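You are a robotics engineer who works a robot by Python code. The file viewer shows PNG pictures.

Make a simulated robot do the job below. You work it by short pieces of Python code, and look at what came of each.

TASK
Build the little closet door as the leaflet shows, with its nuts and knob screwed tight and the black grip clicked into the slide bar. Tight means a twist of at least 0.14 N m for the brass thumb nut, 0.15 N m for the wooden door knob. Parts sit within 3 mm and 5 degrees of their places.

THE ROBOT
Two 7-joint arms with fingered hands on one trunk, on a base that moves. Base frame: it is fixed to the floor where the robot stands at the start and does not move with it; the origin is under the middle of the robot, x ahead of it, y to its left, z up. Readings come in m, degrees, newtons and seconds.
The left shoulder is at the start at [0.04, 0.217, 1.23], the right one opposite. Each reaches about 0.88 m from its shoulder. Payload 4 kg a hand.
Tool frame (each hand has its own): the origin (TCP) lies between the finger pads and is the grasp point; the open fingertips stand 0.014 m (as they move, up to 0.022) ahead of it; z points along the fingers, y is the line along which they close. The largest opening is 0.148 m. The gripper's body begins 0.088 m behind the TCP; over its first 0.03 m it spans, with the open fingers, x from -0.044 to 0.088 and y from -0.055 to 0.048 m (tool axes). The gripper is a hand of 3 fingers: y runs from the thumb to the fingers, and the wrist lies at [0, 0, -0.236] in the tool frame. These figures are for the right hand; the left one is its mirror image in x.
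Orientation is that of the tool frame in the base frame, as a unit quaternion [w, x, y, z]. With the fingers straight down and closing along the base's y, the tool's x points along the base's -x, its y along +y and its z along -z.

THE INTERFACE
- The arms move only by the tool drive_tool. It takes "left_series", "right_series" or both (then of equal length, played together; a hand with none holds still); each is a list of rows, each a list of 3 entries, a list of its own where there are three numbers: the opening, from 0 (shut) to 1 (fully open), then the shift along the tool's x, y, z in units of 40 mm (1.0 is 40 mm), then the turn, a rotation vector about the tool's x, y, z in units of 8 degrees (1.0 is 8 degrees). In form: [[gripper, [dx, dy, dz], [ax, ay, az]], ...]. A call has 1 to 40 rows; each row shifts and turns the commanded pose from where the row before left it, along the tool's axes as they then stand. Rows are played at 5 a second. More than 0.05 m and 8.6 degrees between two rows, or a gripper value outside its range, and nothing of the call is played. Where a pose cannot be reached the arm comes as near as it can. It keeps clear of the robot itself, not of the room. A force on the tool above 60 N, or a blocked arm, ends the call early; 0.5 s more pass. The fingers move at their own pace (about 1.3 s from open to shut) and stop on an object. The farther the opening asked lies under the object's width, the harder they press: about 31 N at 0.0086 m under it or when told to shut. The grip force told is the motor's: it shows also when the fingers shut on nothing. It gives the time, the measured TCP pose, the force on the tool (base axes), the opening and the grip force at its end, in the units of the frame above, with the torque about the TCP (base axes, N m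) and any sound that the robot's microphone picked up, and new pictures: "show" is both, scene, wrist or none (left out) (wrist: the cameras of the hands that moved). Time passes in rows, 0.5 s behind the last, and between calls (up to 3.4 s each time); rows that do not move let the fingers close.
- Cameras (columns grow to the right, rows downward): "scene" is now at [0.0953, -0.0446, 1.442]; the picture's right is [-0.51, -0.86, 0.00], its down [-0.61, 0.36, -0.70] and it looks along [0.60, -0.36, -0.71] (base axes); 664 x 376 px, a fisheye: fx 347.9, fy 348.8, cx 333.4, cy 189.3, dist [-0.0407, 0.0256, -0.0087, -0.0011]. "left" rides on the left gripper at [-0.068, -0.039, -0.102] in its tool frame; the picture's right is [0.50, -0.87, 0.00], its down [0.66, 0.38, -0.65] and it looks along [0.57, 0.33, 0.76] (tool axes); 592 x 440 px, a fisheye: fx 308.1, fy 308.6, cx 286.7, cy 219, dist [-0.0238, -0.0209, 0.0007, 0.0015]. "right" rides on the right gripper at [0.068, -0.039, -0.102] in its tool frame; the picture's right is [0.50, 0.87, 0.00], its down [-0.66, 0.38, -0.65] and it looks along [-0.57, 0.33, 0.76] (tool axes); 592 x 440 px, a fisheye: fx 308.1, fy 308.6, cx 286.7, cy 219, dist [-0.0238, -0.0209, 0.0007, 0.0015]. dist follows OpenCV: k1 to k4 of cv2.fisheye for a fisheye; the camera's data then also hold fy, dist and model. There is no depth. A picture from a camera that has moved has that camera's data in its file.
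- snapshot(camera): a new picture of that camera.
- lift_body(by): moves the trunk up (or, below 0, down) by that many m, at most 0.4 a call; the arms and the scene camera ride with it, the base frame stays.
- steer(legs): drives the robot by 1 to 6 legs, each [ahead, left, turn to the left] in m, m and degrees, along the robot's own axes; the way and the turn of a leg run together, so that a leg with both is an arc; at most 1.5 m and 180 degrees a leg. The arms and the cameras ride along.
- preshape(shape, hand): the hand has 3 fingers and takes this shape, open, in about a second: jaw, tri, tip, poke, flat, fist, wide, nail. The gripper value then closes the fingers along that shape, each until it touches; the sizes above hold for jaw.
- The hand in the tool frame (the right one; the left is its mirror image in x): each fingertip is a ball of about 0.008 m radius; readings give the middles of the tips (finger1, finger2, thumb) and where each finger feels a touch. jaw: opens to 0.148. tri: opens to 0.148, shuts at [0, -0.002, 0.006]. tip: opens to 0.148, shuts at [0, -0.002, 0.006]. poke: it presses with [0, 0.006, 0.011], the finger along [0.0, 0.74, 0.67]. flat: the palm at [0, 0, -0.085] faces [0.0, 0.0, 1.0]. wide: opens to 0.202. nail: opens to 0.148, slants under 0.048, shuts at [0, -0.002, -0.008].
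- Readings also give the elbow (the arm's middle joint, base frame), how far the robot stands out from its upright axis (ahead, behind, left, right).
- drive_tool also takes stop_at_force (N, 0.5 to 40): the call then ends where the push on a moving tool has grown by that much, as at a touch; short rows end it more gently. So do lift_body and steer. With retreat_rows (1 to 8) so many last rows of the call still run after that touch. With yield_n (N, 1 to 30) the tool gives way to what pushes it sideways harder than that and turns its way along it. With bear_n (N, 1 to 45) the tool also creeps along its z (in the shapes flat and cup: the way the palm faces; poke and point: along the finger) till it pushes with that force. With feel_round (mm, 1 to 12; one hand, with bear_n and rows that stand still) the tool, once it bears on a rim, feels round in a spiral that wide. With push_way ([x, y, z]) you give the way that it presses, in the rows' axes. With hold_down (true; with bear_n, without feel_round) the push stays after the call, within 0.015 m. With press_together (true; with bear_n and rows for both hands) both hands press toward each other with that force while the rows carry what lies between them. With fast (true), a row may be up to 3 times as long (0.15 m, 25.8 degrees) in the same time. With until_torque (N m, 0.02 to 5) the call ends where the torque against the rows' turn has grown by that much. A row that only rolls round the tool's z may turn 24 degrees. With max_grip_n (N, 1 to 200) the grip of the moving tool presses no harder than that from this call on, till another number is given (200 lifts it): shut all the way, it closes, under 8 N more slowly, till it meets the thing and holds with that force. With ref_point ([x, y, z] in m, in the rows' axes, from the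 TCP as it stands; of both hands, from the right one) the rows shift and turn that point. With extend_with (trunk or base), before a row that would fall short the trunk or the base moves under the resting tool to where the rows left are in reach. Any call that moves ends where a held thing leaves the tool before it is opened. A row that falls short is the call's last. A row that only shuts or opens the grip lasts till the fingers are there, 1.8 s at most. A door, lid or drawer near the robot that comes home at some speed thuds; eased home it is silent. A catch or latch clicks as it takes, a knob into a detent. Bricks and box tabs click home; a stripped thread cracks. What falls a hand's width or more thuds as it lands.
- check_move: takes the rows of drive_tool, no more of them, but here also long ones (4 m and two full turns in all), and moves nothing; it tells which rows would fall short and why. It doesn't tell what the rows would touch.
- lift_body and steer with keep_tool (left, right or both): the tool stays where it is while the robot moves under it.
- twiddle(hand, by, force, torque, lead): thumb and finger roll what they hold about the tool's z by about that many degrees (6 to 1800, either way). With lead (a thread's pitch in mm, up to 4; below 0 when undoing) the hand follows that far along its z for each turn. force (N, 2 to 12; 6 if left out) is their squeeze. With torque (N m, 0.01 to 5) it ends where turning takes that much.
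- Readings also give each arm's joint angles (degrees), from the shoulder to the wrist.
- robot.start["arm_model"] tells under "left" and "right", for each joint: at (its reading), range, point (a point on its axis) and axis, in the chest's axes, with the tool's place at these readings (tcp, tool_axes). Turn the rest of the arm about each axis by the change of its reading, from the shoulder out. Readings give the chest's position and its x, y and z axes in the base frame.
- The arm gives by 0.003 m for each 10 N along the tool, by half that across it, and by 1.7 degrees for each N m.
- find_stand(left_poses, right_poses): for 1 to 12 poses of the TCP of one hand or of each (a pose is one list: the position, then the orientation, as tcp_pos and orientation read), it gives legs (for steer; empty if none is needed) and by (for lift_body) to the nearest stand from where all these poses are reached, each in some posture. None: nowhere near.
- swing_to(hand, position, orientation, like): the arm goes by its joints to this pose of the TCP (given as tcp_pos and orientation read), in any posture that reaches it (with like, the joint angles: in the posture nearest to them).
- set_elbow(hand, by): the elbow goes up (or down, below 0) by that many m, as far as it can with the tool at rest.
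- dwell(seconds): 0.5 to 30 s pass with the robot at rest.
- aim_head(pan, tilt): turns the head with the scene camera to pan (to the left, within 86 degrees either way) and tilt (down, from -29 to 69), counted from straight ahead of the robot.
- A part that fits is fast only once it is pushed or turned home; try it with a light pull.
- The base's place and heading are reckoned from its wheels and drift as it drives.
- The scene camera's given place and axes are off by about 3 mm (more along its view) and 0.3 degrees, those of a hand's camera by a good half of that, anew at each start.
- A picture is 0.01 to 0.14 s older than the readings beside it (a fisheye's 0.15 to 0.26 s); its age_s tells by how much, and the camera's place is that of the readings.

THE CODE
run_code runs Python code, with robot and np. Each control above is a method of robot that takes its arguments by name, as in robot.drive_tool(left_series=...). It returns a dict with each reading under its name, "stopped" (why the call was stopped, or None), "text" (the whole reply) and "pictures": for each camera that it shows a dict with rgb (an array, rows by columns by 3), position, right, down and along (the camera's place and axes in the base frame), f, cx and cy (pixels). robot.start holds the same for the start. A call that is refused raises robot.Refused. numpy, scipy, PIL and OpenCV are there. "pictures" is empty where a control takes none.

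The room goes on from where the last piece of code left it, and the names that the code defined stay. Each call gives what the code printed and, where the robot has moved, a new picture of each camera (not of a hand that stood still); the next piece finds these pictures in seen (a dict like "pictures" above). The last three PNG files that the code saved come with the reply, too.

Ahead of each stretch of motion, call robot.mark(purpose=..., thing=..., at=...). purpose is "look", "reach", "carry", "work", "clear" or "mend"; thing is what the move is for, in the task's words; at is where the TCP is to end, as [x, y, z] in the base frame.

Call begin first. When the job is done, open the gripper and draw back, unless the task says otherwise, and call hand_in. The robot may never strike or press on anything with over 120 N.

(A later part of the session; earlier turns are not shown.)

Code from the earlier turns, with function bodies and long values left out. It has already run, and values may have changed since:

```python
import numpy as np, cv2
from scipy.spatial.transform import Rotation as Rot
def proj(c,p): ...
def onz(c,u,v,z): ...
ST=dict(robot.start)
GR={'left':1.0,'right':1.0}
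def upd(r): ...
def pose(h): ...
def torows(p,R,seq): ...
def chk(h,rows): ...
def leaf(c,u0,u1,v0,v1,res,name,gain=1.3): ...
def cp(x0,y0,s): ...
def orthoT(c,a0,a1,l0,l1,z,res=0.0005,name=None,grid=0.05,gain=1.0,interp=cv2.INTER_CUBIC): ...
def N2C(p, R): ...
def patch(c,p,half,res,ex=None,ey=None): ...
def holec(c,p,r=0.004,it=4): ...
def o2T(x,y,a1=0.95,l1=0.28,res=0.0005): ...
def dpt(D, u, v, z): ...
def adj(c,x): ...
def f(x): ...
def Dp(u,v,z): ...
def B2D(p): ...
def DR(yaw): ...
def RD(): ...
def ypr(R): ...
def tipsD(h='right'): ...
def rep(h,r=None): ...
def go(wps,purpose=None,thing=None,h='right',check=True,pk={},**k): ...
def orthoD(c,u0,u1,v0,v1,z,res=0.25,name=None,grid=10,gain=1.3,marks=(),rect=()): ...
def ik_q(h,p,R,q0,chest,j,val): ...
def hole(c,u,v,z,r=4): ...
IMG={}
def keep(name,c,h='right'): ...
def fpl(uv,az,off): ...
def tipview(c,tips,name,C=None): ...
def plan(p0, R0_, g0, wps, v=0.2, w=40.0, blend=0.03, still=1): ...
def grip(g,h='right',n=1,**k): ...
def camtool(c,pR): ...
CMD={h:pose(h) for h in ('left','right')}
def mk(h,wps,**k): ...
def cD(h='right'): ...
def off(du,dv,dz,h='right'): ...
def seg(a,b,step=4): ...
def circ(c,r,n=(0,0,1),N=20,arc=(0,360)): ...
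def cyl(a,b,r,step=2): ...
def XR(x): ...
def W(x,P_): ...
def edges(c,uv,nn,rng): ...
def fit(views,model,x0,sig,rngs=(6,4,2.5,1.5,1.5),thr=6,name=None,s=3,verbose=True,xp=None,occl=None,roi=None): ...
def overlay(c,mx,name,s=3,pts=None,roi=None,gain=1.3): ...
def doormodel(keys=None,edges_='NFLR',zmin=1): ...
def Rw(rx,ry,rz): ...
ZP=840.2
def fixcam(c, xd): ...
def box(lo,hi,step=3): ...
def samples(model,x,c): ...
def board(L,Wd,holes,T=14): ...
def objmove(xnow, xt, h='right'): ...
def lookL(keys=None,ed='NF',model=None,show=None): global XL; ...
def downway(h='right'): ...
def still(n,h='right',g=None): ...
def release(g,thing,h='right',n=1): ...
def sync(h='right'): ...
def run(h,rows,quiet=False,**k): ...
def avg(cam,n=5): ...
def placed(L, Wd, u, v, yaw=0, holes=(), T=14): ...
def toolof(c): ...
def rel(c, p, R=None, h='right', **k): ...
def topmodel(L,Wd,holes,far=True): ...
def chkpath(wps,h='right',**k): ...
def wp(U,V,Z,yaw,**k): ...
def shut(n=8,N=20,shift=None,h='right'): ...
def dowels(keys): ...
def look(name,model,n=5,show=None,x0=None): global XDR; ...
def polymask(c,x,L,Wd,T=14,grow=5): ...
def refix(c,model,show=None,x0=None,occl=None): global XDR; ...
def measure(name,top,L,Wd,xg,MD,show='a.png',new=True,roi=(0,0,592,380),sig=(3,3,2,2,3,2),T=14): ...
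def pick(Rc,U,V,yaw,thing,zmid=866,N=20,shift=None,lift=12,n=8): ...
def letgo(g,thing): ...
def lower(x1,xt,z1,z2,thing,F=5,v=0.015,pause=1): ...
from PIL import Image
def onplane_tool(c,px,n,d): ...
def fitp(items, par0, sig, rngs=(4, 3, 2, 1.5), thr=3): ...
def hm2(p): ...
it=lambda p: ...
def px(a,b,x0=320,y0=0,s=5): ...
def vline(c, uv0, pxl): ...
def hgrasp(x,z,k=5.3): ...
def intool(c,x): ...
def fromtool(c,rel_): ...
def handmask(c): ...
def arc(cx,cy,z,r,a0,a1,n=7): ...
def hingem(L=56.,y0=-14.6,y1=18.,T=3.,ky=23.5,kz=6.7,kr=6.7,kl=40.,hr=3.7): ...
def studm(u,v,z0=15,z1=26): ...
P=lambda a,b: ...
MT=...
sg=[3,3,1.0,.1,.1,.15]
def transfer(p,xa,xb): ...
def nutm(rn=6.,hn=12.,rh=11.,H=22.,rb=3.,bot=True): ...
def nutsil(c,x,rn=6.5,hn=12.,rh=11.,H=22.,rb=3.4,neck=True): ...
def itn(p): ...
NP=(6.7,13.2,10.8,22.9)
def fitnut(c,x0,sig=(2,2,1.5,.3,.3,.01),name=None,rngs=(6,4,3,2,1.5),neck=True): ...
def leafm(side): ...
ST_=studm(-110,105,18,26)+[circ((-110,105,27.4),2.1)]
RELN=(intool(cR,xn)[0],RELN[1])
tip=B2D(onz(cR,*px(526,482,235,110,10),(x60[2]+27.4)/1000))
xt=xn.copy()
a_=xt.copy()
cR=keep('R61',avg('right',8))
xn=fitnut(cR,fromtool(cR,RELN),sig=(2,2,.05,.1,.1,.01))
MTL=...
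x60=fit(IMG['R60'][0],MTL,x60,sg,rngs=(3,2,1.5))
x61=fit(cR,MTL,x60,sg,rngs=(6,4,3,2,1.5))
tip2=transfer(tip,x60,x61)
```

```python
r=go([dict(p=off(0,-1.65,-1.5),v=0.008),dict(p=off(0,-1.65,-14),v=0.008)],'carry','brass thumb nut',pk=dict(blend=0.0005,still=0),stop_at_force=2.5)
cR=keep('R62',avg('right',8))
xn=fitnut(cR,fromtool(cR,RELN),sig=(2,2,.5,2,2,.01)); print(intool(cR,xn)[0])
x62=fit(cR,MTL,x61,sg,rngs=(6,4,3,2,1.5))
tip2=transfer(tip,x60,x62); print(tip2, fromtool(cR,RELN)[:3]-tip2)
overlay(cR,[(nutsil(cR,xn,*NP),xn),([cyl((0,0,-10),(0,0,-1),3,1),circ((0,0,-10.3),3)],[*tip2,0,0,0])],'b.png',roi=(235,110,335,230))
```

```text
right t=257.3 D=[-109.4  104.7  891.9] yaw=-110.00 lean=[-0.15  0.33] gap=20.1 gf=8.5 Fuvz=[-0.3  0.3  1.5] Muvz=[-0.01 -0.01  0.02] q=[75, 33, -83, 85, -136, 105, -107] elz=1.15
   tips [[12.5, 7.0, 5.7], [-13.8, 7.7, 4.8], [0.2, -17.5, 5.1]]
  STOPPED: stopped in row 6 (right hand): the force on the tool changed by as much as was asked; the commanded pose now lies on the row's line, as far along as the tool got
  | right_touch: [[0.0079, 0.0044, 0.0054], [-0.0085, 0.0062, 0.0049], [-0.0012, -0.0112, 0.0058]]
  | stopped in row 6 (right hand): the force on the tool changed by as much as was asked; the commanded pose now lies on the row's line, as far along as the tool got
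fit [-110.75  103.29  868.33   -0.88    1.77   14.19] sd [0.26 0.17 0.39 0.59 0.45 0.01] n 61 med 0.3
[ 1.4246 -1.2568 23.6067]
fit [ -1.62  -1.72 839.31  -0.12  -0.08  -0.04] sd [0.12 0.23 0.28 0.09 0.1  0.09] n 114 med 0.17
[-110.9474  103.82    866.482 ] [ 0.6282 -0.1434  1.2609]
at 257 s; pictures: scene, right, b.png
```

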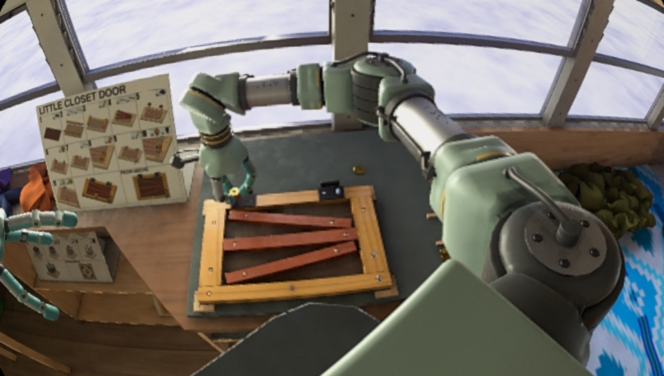

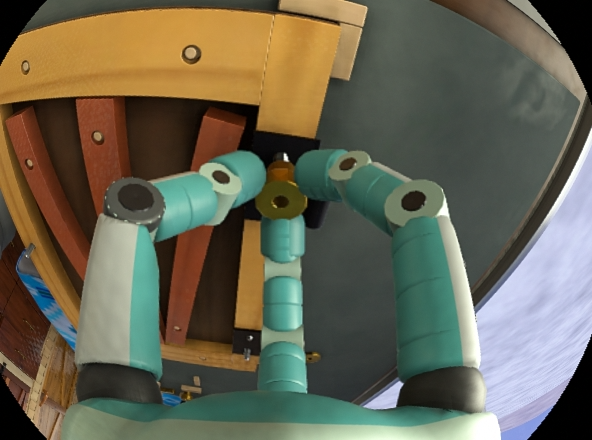

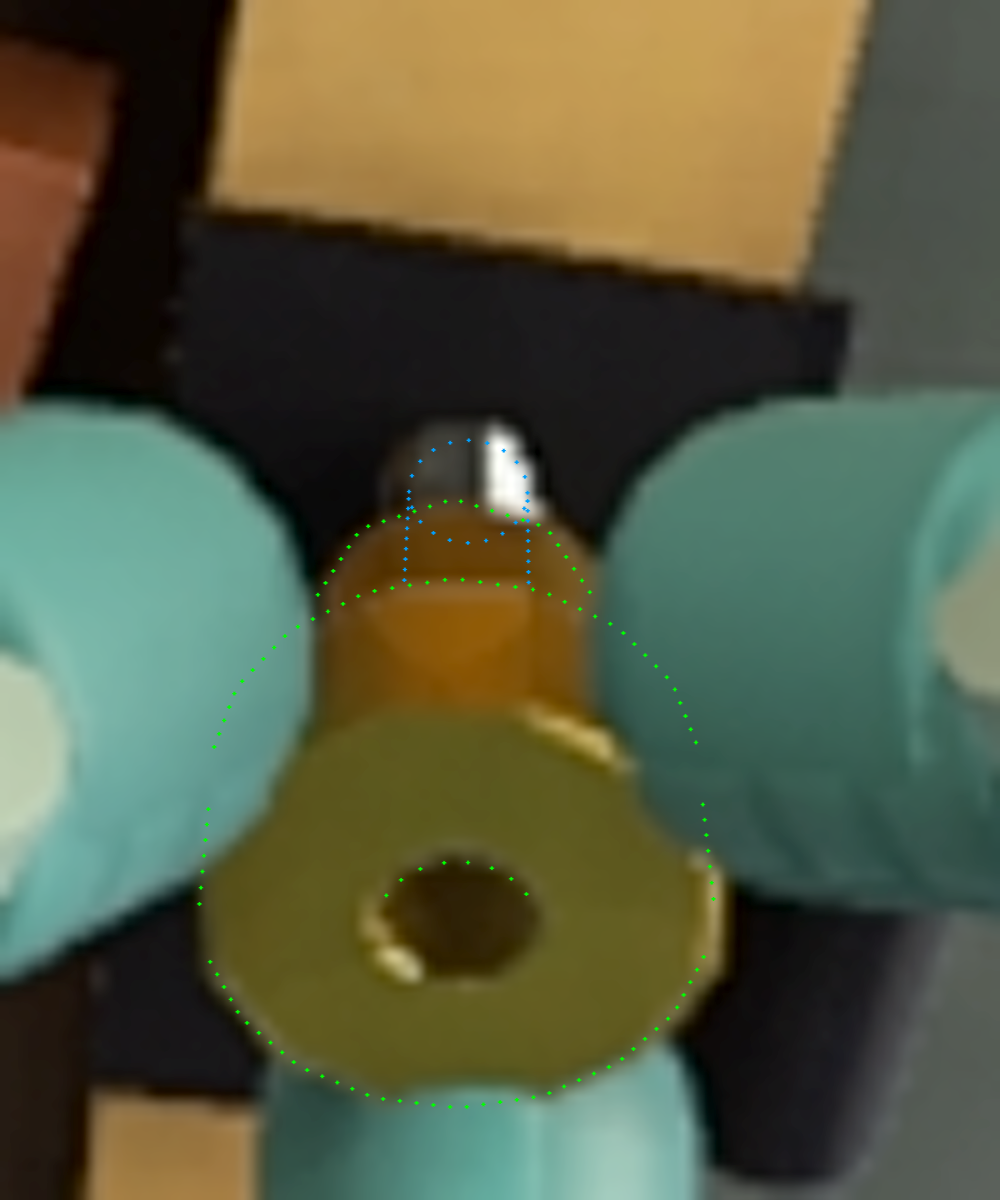

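```python
r=go([dict(p=off(-0.5,0.05,1.0),v=0.008),dict(p=off(-1.1,0.1,1.0),v=0.005),dict(p=off(-1.1,0.1,-11),v=0.008)],'work','brass thumb nut',pk=dict(blend=0.0002,still=0),stop_at_force=3)
cR=keep('R63',avg('right',8))
xn=fitnut(cR,fromtool(cR,RELN),sig=(2,2,.5,2,2,.01)); print(intool(cR,xn)[0])
x63=fit(cR,MTL,x61,sg,rngs=(6,4,3,2,1.5))
tip2=transfer(tip,x60,x63); print(tip2, fromtool(cR,RELN)[:3]-tip2)
overlay(cR,[(nutsil(cR,xn,*NP),xn),([cyl((0,0,-10),(0,0,-1),3,1),circ((0,0,-10.3),3)],[*tip2,0,0,0])],'b.png',roi=(235,110,335,230))
```

```text
right t=259.8 D=[-111.6  104.4  885.2] yaw=-110.00 lean=[-0.23  0.25] gap=18.6 gf=8.9 Fuvz=[-0.2 -2.6  1.3] Muvz=[-0.01  0.01  0.01] q=[74, 33, -83, 84, -136, 104, -107] elz=1.14
   tips [[13.1, 7.3, 5.8], [-14.9, 6.8, 4.3], [0.2, -17.5, 5.1]]
  STOPPED: stopped in row 10 (right hand): the force on the tool changed by as much as was asked; the commanded pose now lies on the row's line, as far along as the tool got
  | right_touch: [[0.008, 0.005, 0.006], [-0.009, 0.0049, 0.0047], [-0.0013, -0.0126, 0.0053]]
  | stopped in row 10 (right hand): the force on the tool changed by as much as was asked; the commanded pose now lies on the row's line, as far along as the tool got
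fit [-112.93  106.22  861.8     0.15    1.49   14.31] sd [0.24 0.17 0.39 0.53 0.44 0.01] n 67 med 0.35
[ 1.7949 -1.2029 23.5984]
fit [ -1.28   0.82 839.43  -0.12  -0.08   0.01] sd [0.12 0.23 0.27 0.09 0.1  0.09] n 116 med 0.19
[-110.678   106.2785  866.6041] [-1.491   0.1495 -5.4009]
at 260 s; pictures: scene, right, b.png
```

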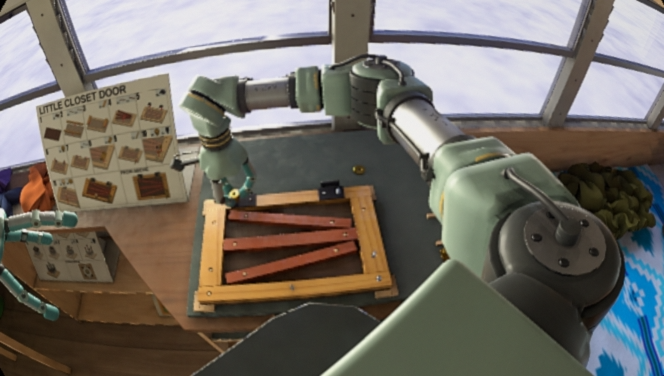

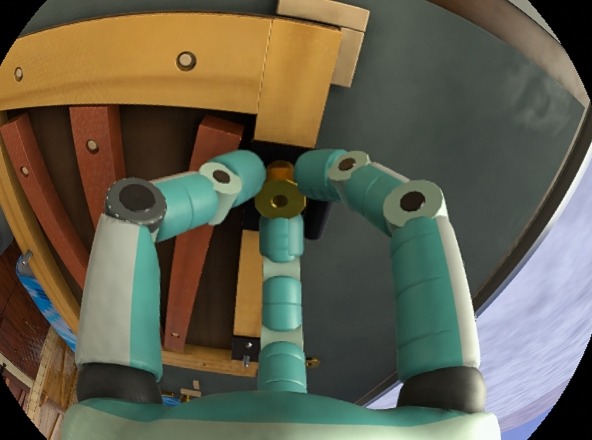

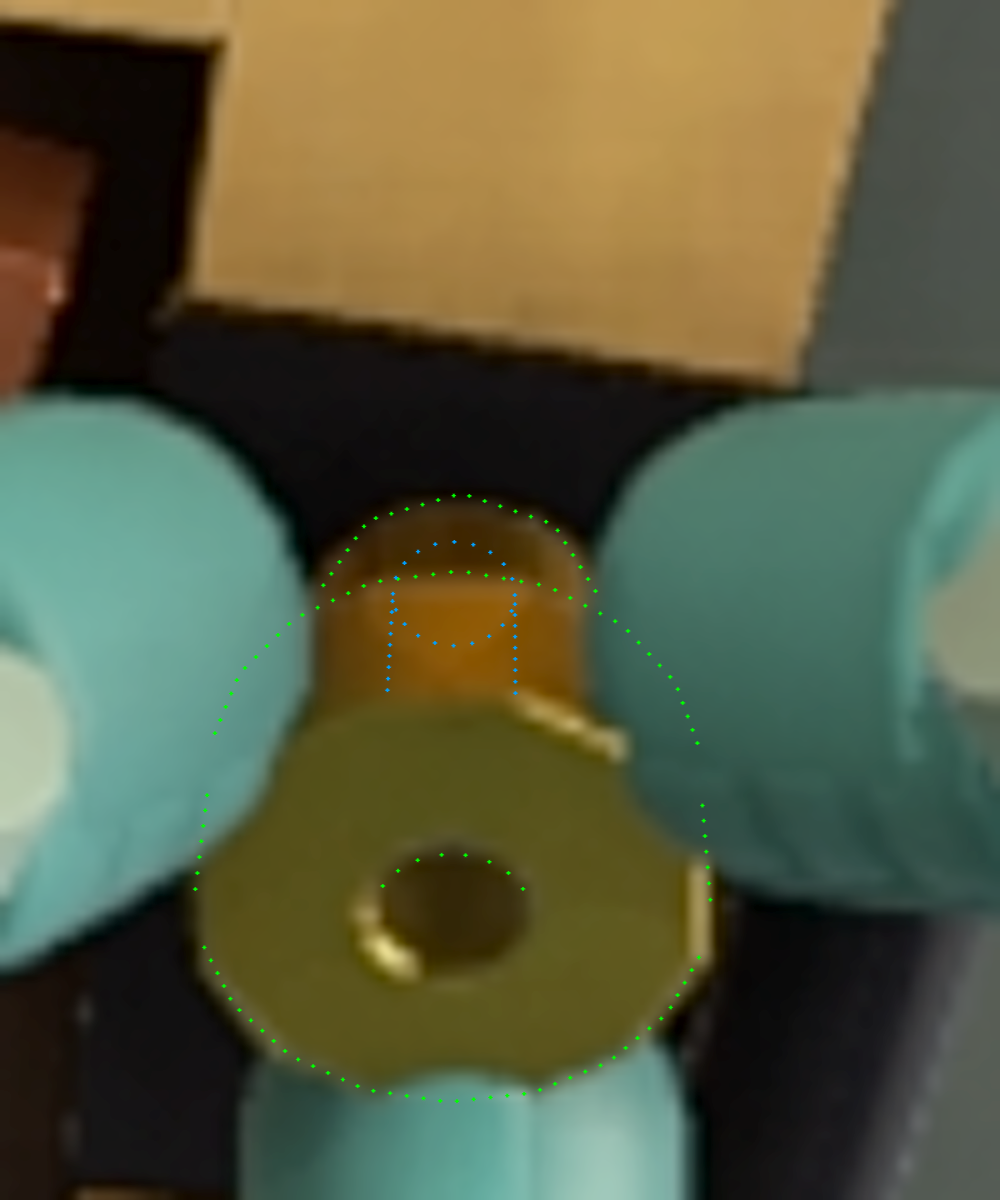

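```python
robot.mark(purpose='work',thing='brass thumb nut',at=[float(x) for x in Dp(-110,105,882)])
r=upd(robot.twiddle(hand='right',by=360,force=6,torque=0.2,lead=1.25)); print(r['text']); rep('right')
cR=keep('R64',avg('right',8))
x64=fit(cR,MTL,x63,sg,rngs=(6,4,3,2,1.5)); tip2=transfer(tip,x60,x64)
xn=fitnut(cR,[tip2[0],tip2[1],tip2[2]-8,0,0,0],sig=(.2,.2,3,.2,.2,.01)); print(intool(cR,xn)[0],xn[:3]-tip2)
overlay(cR,[(nutsil(cR,xn,*NP),xn)],'b.png',roi=(235,110,335,230))
```

```text
time: 279.8
left_tcp_pos: [0.537, 0.257, 1.0765]
left_orientation: [0.251, 0.864, -0.401, 0.175]
left_ft_force: [0.3, 0.0, 0.4]
left_mean force: [0.06, 0.05, -0.03]
left_torque: [-0.01, 0.01, -0.04]
left_finger_gap: 0.1479
left_grasp_force: 0.1
left_shape: jaw
left_fingertips: [[-0.0715, 0.0406, 0.0059], [0.0702, 0.0414, 0.0056], [0.0, -0.0825, 0.0063]]
left_joint angles: [102.8, 48.6, -101.9, 98.6, -74.2, 76.9, 40.4]
left_elbow: [0.2508, 0.4979, 1.2829]
right_tcp_pos: [0.7141, -0.0426, 0.8837]
right_orientation: [0.006, -0.456, 0.89, 0.0]
right_ft_force: [-0.1, 0.3, -0.3]
right_mean force: [-0.42, -0.29, -0.46]
right_torque: [0.0, 0.05, 0.02]
right_finger_gap: 0.026
right_grasp_force: 0.0
right_shape: tip
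right_fingertips: [[0.0195, 0.0108, 0.0052], [-0.0188, 0.0107, 0.006], [0.0001, -0.0208, 0.0064]]
right_joint angles: [72.0, 33.1, -79.8, 84.8, -139.6, 106.7, 71.9]
right_elbow: [0.5819, -0.2979, 1.1393]
trunk travel left (down, up): [-0.403, 0.103]
robot x, y, heading: [0.1249, -0.0428, 19.2]
stands out: [0.607, 0.276, 0.545, 0.464]
chest position: [0.132, -0.0407, 1.2311]
chest axes: [[0.9427, 0.3337, -0.0049], [-0.3337, 0.9427, -0.0003], [0.0045, 0.0019, 1.0]]
head pan, tilt: [-41.9, 50.0]
fingers rolled: 360.0
strokes: 3
right t=279.8 D=[-109.1  103.4  883.7] yaw=69.85 lean=[-0.47  0.51] gap=26.0 gf=0.0 Fuvz=[-0.3 -0.2 -0.3] Muvz=[-0.05 -0.01  0.02] q=[72, 33, -80, 85, -140, 107, 72] elz=1.14
   tips [[19.5, 10.8, 5.2], [-18.8, 10.7, 6.0], [0.1, -20.8, 6.4]]
fit [ -0.54  -0.5  838.17  -0.12  -0.12   0.06] sd [0.3  0.34 0.38 0.1  0.1  0.13] n 81 med 0.21
fit [-109.84  104.52  858.24    0.1    -0.02    0.  ] sd [0.16 0.08 0.24 0.19 0.19 0.01] n 123 med 0.35
[ 0.636   0.3312 25.7188] [ 0.2202 -0.3338 -7.0179]
at 280 s; pictures: scene, right, b.png
```

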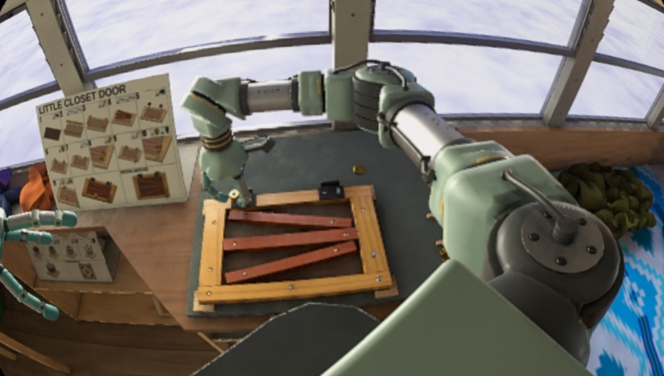

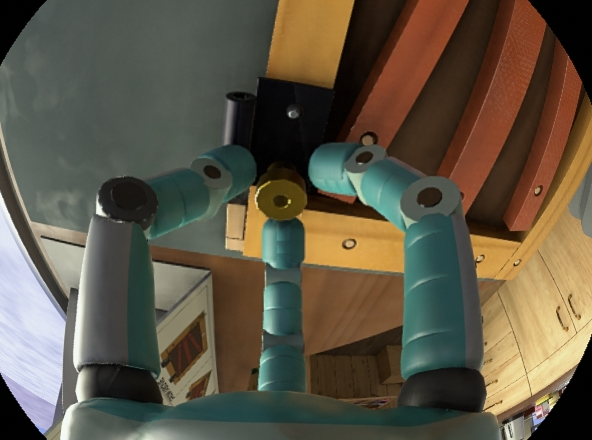

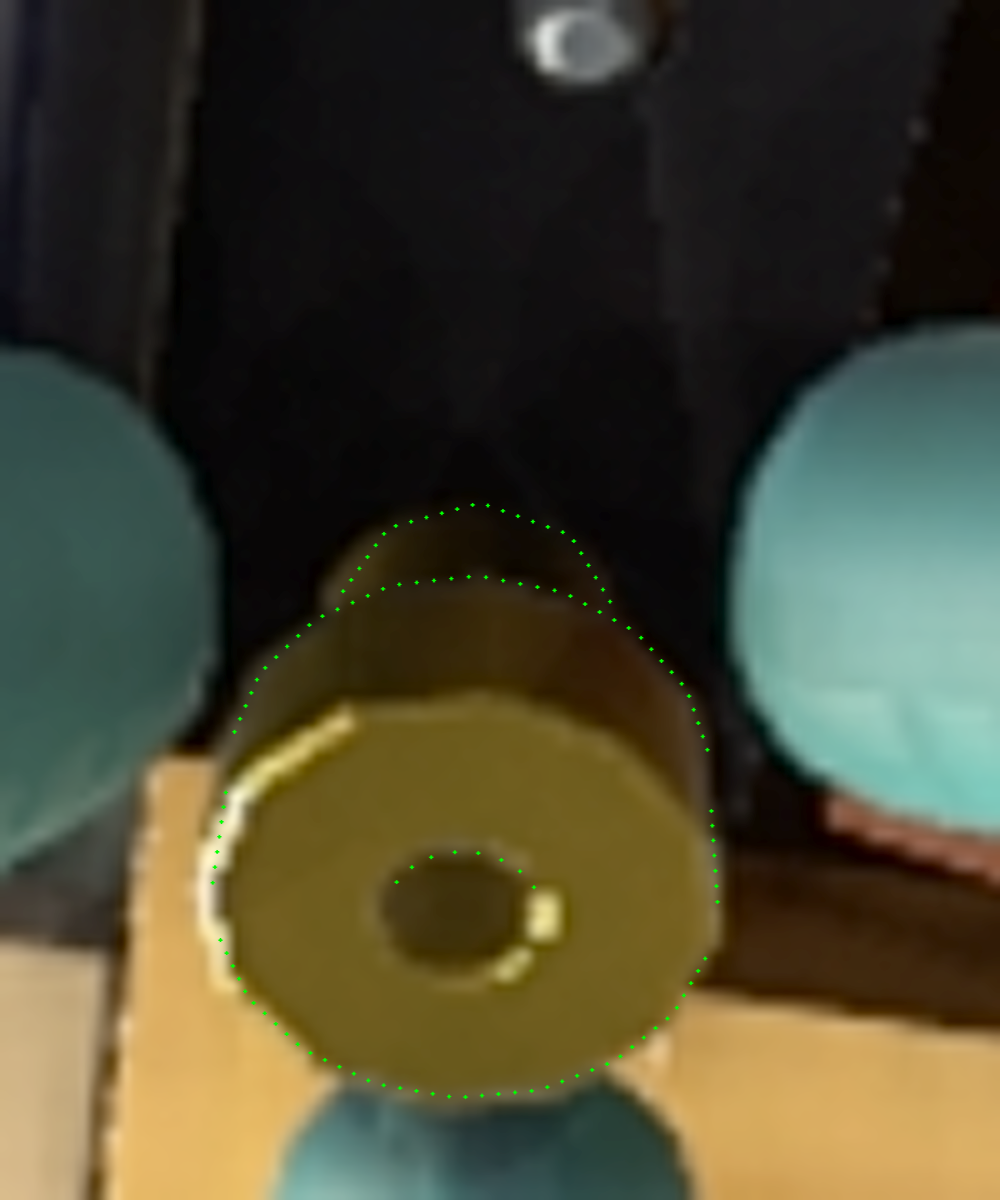

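```python
def brief(r):
    print('\n'.join(l for l in r['text'].split('\n') if not l.startswith(('left_','right_','trunk','robot x','stands','chest','head pan'))))
r=upd(robot.twiddle(hand='right',by=900,force=6,torque=0.2,lead=1.25)); brief(r); rep('right')
cR=keep('R65',avg('right',8))
xn=fitnut(cR,fromtool(cR,(np.array([0.3,0.2,25.5]),toolof(cR)[1].T@RD())),sig=(2,2,.05,.2,.2,.01),name='b.png'); print(intool(cR,xn)[0])
```

```text
time: 337.8
fingers rolled: 900.0
strokes: 7
right t=337.8 D=[-111.9  103.5  881.6] yaw=69.69 lean=[-0.47  0.51] gap=23.5 gf=0.0 Fuvz=[-0.7 -1.2  1.4] Muvz=[ 0.02 -0.    0.01] q=[78, 33, -90, 84, -130, 98, 77] elz=1.16
   tips [[17.8, 11.0, 7.0], [-18.0, 10.3, 5.8], [0.0, -19.9, 5.9]]
fit [-111.31  103.85  856.54    0.01   -0.02    0.  ] sd [0.09 0.08 0.05 0.19 0.19 0.01] n 116 med 0.31
[ 2.3783  0.1906 25.4671]
at 338 s; pictures: scene, right, b.png
```

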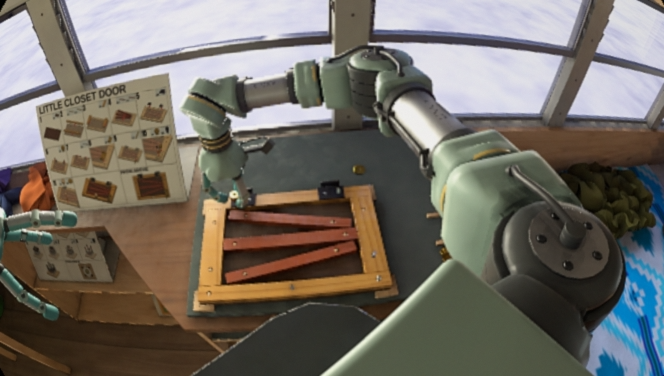

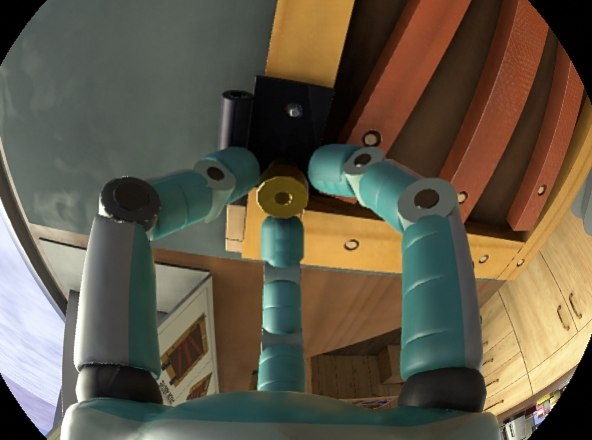

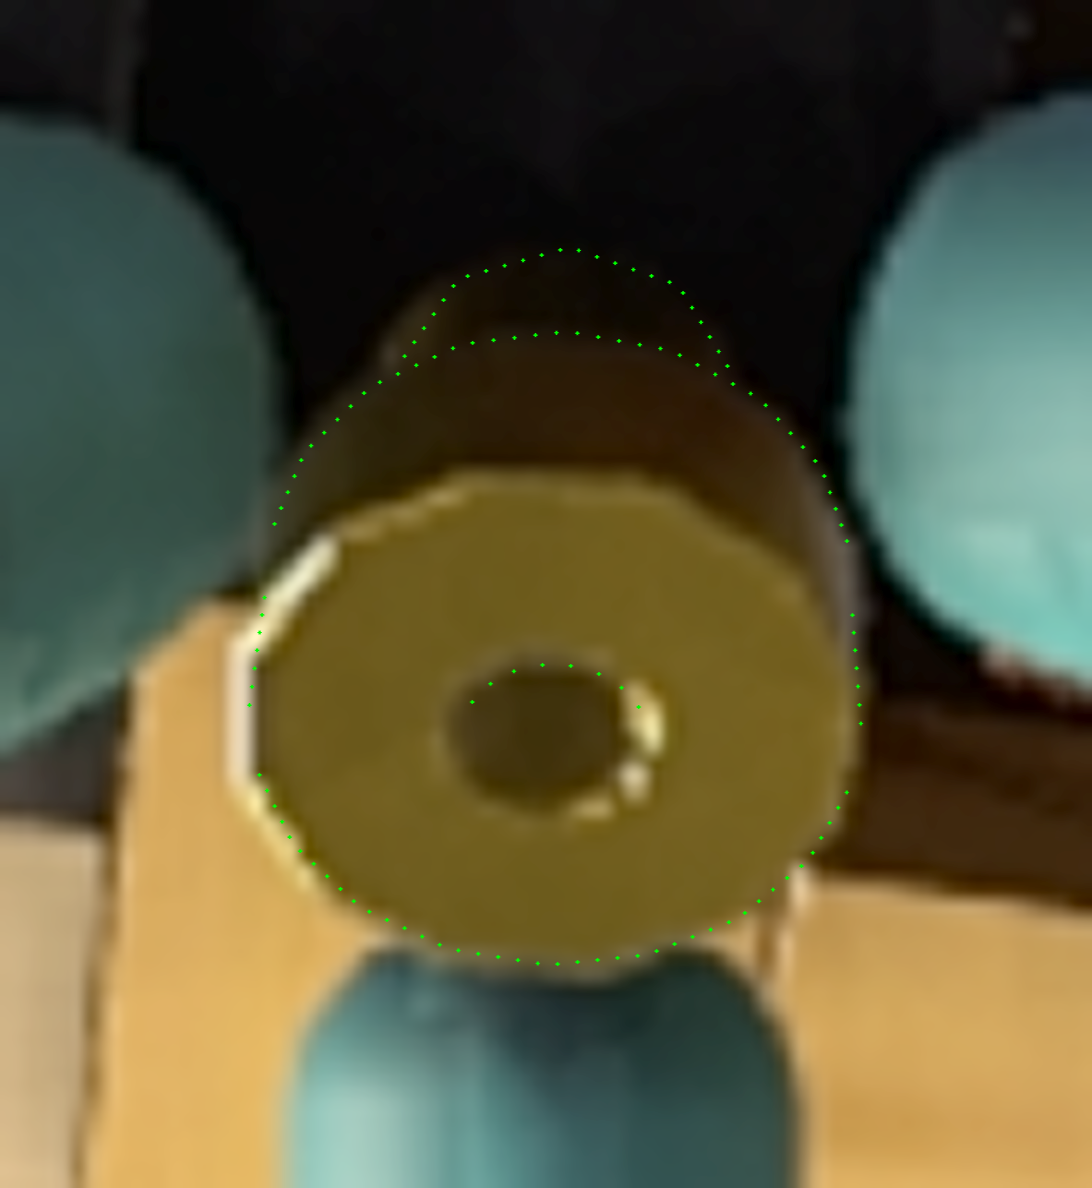

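```python
print(r['text'])
MTA=[seg((-62,90,14),(-20,90,14),2),seg((-62,120,14),(-20,120,14),2),seg((-135,40,14),(-135,75,14),2),seg((-180,-20,14),(-180,70,14),3),circ((-157.5,55,14),2.6),circ((-157.5,-55,14),2.6),circ((-110,0,14),2.6),circ((-88.3,-67.2,14),2.6),circ((-88.3,67.2,14),2.6)]
TOP=[circ((0,0,22.9),3.6,N=16),circ((0,0,22.7),10.6,N=40)]
res={}
for k in ('R64','R65'):
    c=IMG[k][0]; xd=fit(c,MTA,[-.5,-.5,838.5,0,0,0],[3,3,2,.15,.15,.2],rngs=(6,4,3,2,1.5),name='a.png' if k=='R65' else None,roi=(150,0,592,330))
    s_=B2D(W(xd,np.array([-110,105,17.])))
    x_=fit(c,TOP,[s_[0],s_[1],s_[2]+1,0,0,0],[.01,1,3,.01,.01,.01],rngs=(6,4,3,2,1.5),thr=3); print(k,(x_[:3]-s_).round(2)); res[k]=(xd,x_)
overlay(c,[(TOP,x_)],'b.png',s=8)
cL=avg('left',10); uv=proj(cL,Dp(-110,105,868)); x0,y0=int(uv[0])-30,int(uv[1])-30
im=cv2.resize(cL['rgb'][y0:y0+60,x0:x0+60],None,fx=16,fy=16,interpolation=cv2.INTER_CUBIC)[::-1,::-1]
Image.fromarray(np.clip(255*(im/255.)**0.6,0,255).astype(np.uint8)).save('c.png')
```

```text
time: 337.8
left_tcp_pos: [0.5368, 0.2572, 1.0765]
left_orientation: [0.251, 0.864, -0.401, 0.175]
left_ft_force: [-0.1, -0.6, 0.3]
left_mean force: [0.29, -0.04, 0.0]
left_torque: [0.03, -0.01, 0.0]
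left_finger_gap: 0.1479
left_grasp_force: 0.1
left_shape: jaw
left_fingertips: [[-0.0715, 0.0406, 0.0059], [0.0702, 0.0414, 0.0056], [0.0, -0.0825, 0.0063]]
left_joint angles: [102.8, 48.6, -101.9, 98.6, -74.2, 76.9, 40.4]
left_elbow: [0.2508, 0.4979, 1.2829]
right_tcp_pos: [0.715, -0.04, 0.8816]
right_orientation: [0.006, -0.455, 0.891, 0.0]
right_ft_force: [-1.0, 1.0, 1.4]
right_mean force: [-0.36, 0.01, 0.4]
right_torque: [-0.01, -0.02, 0.01]
right_finger_gap: 0.0235
right_grasp_force: 0.0
right_shape: tip
right_fingertips: [[0.0178, 0.011, 0.007], [-0.018, 0.0103, 0.0058], [0.0, -0.0199, 0.0059]]
right_touch: [-, -, [-0.0054, -0.0207, 0.0146]]
right_joint angles: [77.5, 33.1, -89.7, 83.9, -130.4, 98.1, 77.0]
right_elbow: [0.5928, -0.2943, 1.1633]
trunk travel left (down, up): [-0.402, 0.104]
robot x, y, heading: [0.1249, -0.0428, 19.2]
stands out: [0.609, 0.276, 0.545, 0.458]
chest position: [0.1317, -0.0405, 1.2311]
chest axes: [[0.9426, 0.3338, -0.0046], [-0.3338, 0.9427, -0.0006], [0.0042, 0.0021, 1.0]]
head pan, tilt: [-41.9, 50.0]
fingers rolled: 900.0
strokes: 7
fit [  0.57  -0.46 838.51  -0.03   0.02   0.  ] sd [0.16 0.09 0.31 0.08 0.1  0.07] n 158 med 0.32
fit [-109.43  104.29  858.58    0.      0.      0.  ] sd [0.01 0.07 0.12 0.01 0.01 0.01] n 53 med 0.36
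R64 [ 0.   -0.26  3.07]
fit [ -0.39  -0.43 839.86  -0.12  -0.01   0.11] sd [0.13 0.08 0.27 0.08 0.09 0.06] n 164 med 0.29
fit [-110.59  103.85  857.48    0.      0.      0.  ] sd [0.01 0.07 0.13 0.01 0.01 0.01] n 54 med 0.47
R65 [ 0.   -0.55  0.87]
at 338 s; pictures: a.png, b.png, c.png
```

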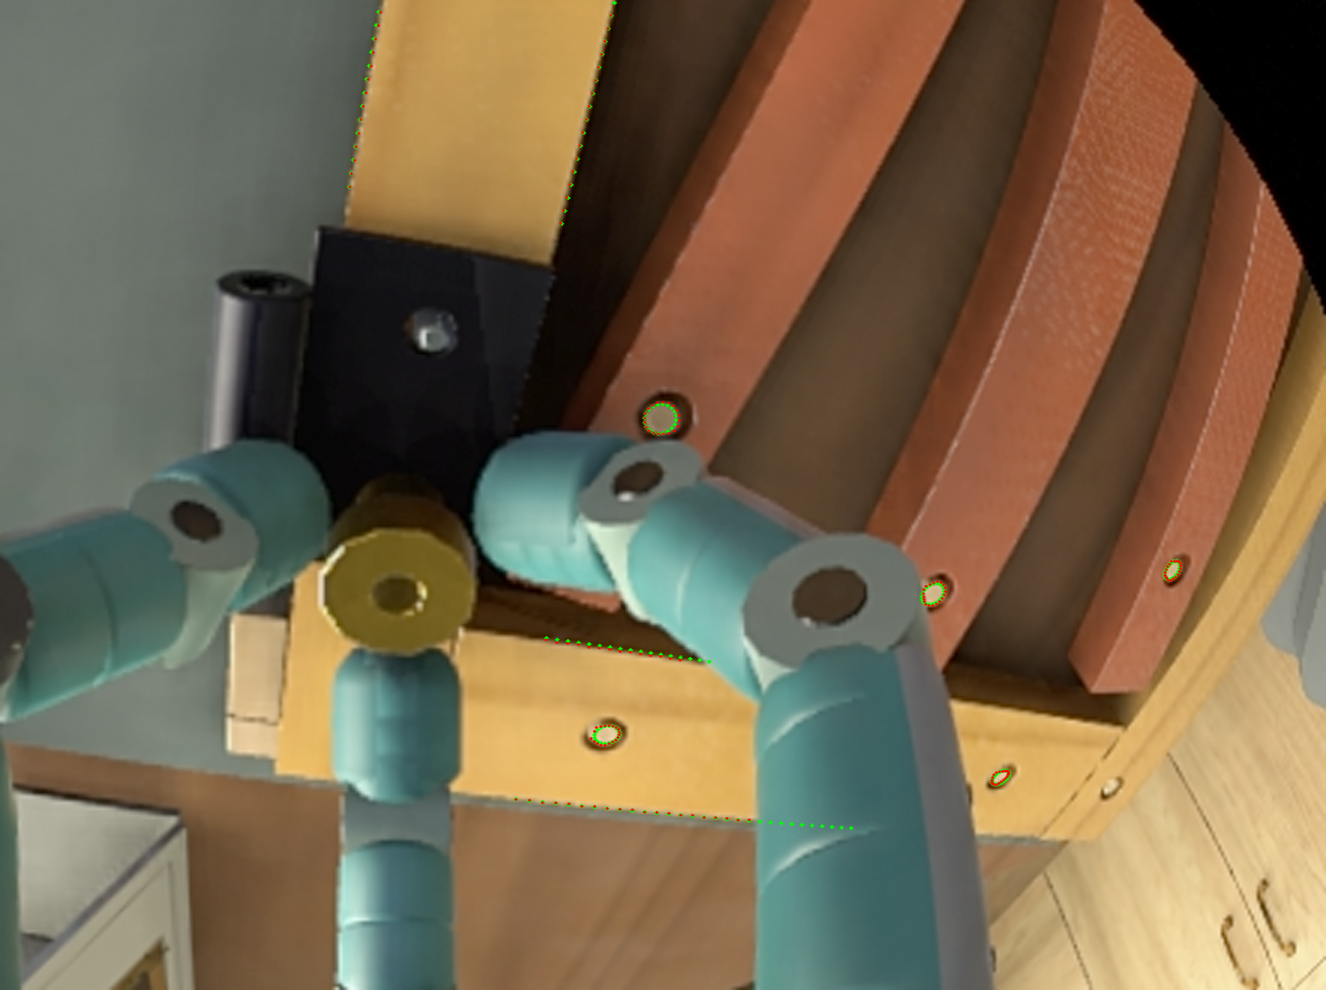

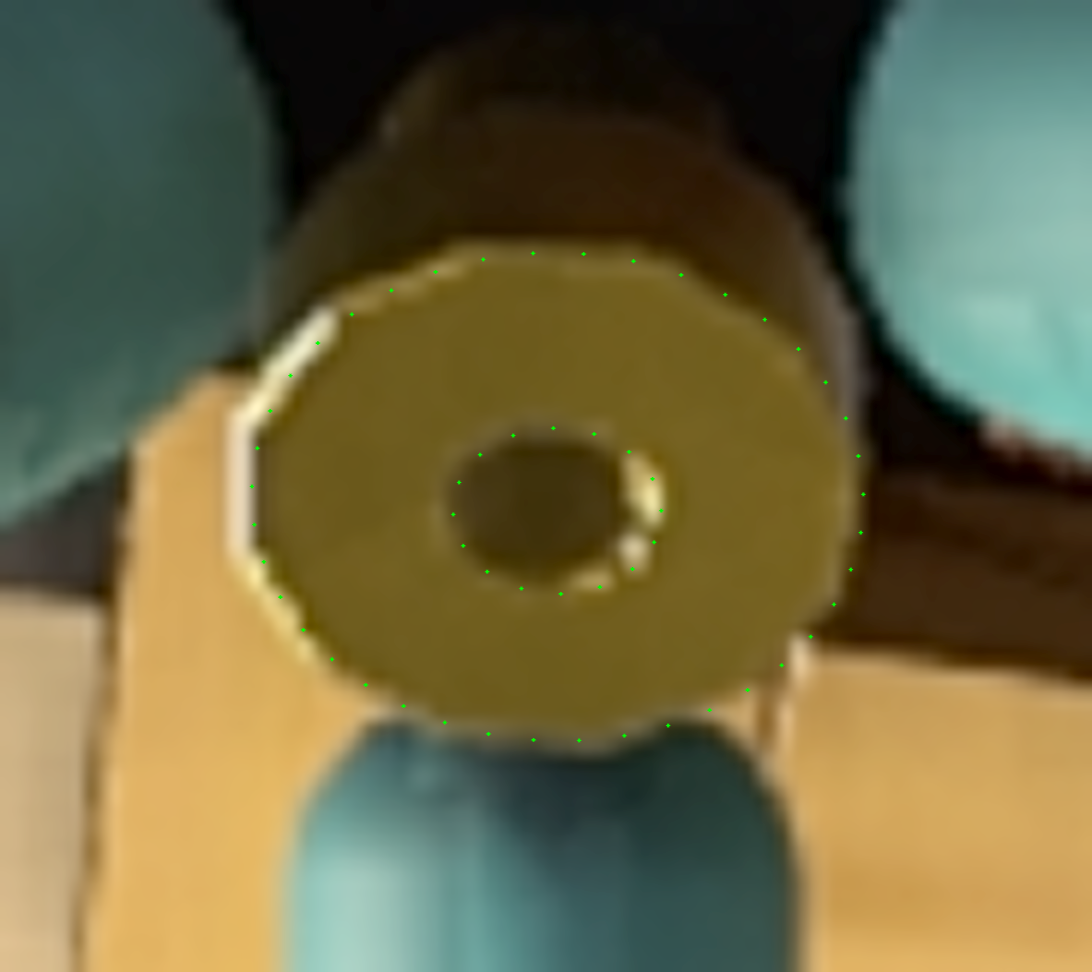

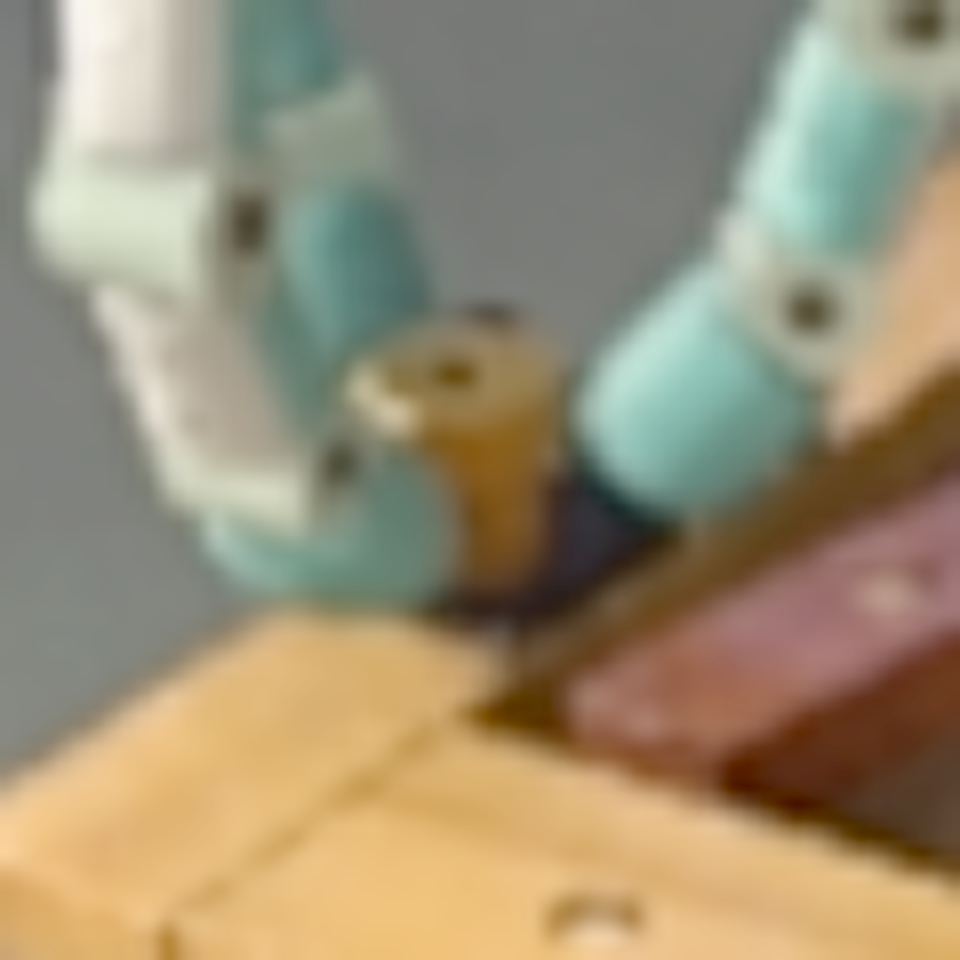

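```python
sync('right')
def rollrows(deg,step,g,dz=0.):
    n=int(np.ceil(abs(deg)/step)); return [[g,[0,0,dz/40/n],[0,0,deg/8/n]] for i in range(n)]
def rolled(r0,h='right'):
    return np.degrees(Rot.from_matrix(r0.T@pose(h)[1]).as_rotvec())[2]
print(intool(cR,res['R65'][1])[0])
GR['right']=0.16
robot.mark(purpose='work',thing='brass thumb nut',at=[float(x) for x in Dp(-110,105,883)])
sh=RD()@np.array([1.0,0,1.8])/1000; sh=CMD['right'][1].T@sh/0.04
r=run('right',[[0.16,[float(x) for x in sh],[0,0,0]]]+still(3,g=0.0),max_grip_n=18)
q7=ST['right_joint angles'][6]
r=run('right',rollrows(88,8,0.0),until_torque=0.19)
print('turned',ST['right_joint angles'][6]-q7)
```

```text
[ 3.0444 -0.062  24.5179]
right t=339.5 D=[-109.8  104.8  880.8] yaw=69.69 lean=[-0.47  0.51] gap=16.5 gf=12.0 Fuvz=[-0.6 -0.3 -0.3] Muvz=[-0.02  0.02  0.  ] q=[78, 33, -90, 84, -130, 98, 77] elz=1.16
   tips [[12.9, 7.4, 5.9], [-14.6, 8.9, 5.0], [0.4, -14.6, 4.3]]
  | right_mean force: [-0.28, 1.03, 0.05]
  | right_touch: [[0.0088, 0.0045, 0.0056], [-0.0105, 0.0055, 0.005], [-0.0003, -0.0101, 0.0047]]
right t=342.3 D=[-110.9  106.4  881.7] yaw=-18.39 lean=[-0.56  0.47] gap=15.4 gf=18.5 Fuvz=[-1.1 -1.7 -2.5] Muvz=[ 0.01 -0.02  0.03] q=[69, 32, -75, 84, -144, 110, 157] elz=1.13
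   tips [[12.9, 7.4, 5.9], [-14.0, 7.6, 5.4], [-0.2, -15.0, 5.3]]
  | right_touch: [[0.0085, 0.0055, 0.0061], [-0.0101, 0.0047, 0.0059], [-0.0002, -0.0106, 0.0058]]
turned 80.19999999999999
at 342 s; pictures: scene, right
```

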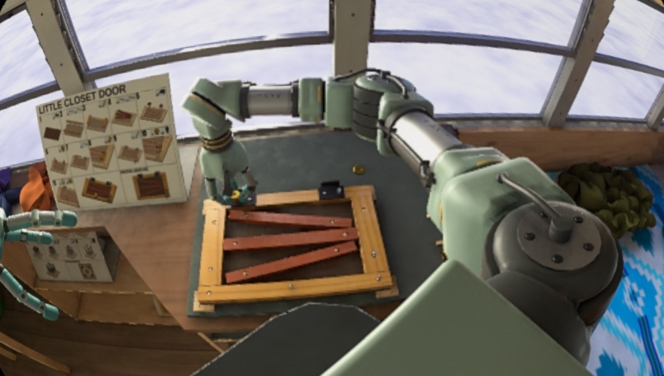

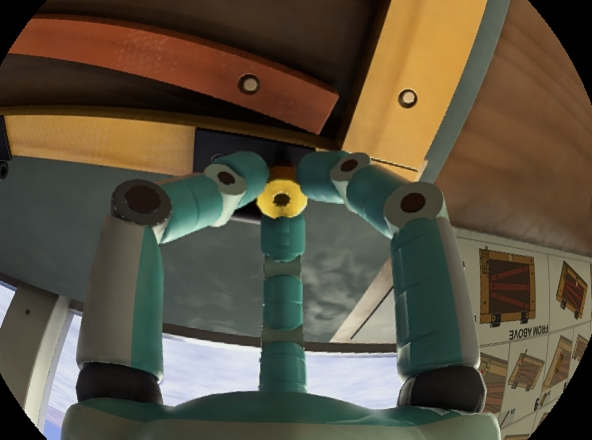

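```python
def mz(n=None): return (RD().T@np.array(ST['right_torque']))[2]
def stroke(back,fwd,go_=0.2,up=0.,N=18,T=0.19,step=12,quiet=False):
    if back:
        r=run('right',[[go_,[0,0,-up/40],[0,0,0]]]*1+still(1,g=go_)+rollrows(-back,24,go_),quiet=True)
        if r['stopped']: print('return stopped',r['stopped']); return r
        r=run('right',still(2,g=0.0),max_grip_n=N,quiet=quiet)
    R0_=pose('right')[1]; y0=ypr(R0_)[0]
    r=run('right',rollrows(fwd,step,0.0),until_torque=T)
    print('turned',(y0-ypr(pose('right')[1])[0])%360,'Mz',mz()); return r
r=stroke(300,300,up=1.2)
```

```text
right t=347.2 D=[-109.4  105.   883.5] yaw=-78.22 lean=[-0.63  0.52] gap=17.8 gf=12.8 Fuvz=[ 1.3 -0.3 -0.3] Muvz=[-0.02 -0.02  0.04] q=[92, 31, -115, 85, -108, 77, -126] elz=1.23
   tips [[13.7, 8.1, 5.2], [-13.5, 7.1, 4.7], [0.3, -16.1, 5.4]]
  | right_mean force: [0.03, -0.29, 0.34]
  | right_touch: [[0.0099, 0.0054, 0.0047], [-0.0077, 0.0049, 0.0053], [0.002, -0.0109, 0.0049]]
right t=352.4 D=[-110.9  104.2  884. ] yaw=22.92 lean=[-0.73  0.35] gap=18.3 gf=17.9 Fuvz=[-4.2  1.6  0.8] Muvz=[ 0.09 -0.02  0.19] q=[74, 33, -84, 84, -135, 103, 121] elz=1.15
   tips [[4.7, 13.4, 3.5], [-11.7, 9.7, 5.4], [0.3, -16.1, 5.4]]
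  STOPPED: stopped in row 23 (right hand): the torque grew by the amount asked; the commanded pose is now the measured one
  | right_touch: [[0.0041, 0.0095, 0.0037], [-0.0082, 0.006, 0.0044], [0.0004, -0.0113, 0.005]]
  | stopped in row 23 (right hand): the torque grew by the amount asked; the commanded pose is now the measured one
turned 258.86 Mz 0.19
at 352 s; pictures: scene, right
```

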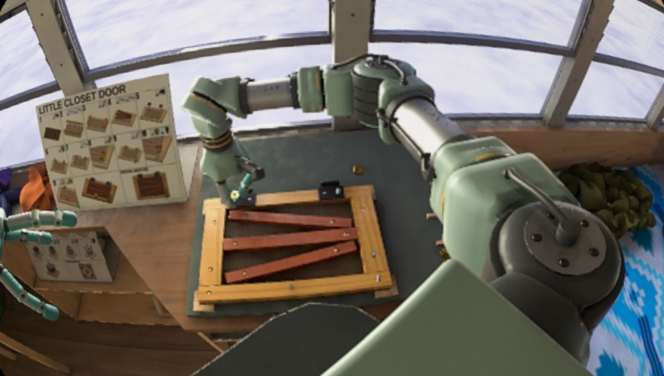

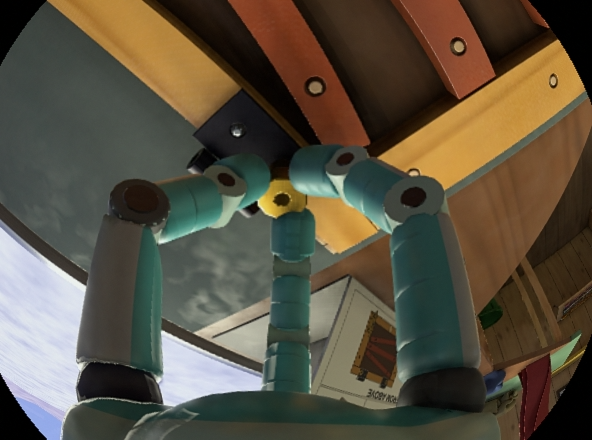

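```python
r=upd(robot.dwell(seconds=0.5)); rep('right',r)
cR=keep('R66',avg('right',8))
im=cv2.resize(cR['rgb'][100:280,180:400],None,fx=6,fy=6,interpolation=cv2.INTER_CUBIC); im=np.ascontiguousarray(np.clip(255*(im/255.)**0.7,0,255).astype(np.uint8))
pt,Rt=toolof(cR)
for t in list(ST['right_fingertips'])+[x for x in ST['right_touch'] if not isinstance(x,str) and x is not None]:
    a=(proj(cR,pt+Rt@np.array(t))-[180,100]+.5)*6; cv2.circle(im,(int(a[0]),int(a[1])),5,(255,0,0),-1)
Image.fromarray(im).save('a.png')
```

```text
right t=352.9 D=[-106.7  108.5  881.8] yaw=22.58 lean=[-0.55  0.54] gap=10.2 gf=18.3 Fuvz=[ 5.1  4.1 -0.6] Muvz=[ 0.06  0.01 -0.02] q=[74, 34, -84, 84, -136, 103, 121] elz=1.15
   tips [[-6.8, 4.5, -5.1], [-7.8, -9.1, -0.7], [-0.4, -8.8, 1.9]]
  | right_mean force: [2.55, -4.11, -0.08]
  | right_touch: [-, -, [-0.0025, -0.0072, 0.0041]]
at 353 s; pictures: scene, right, a.png
```

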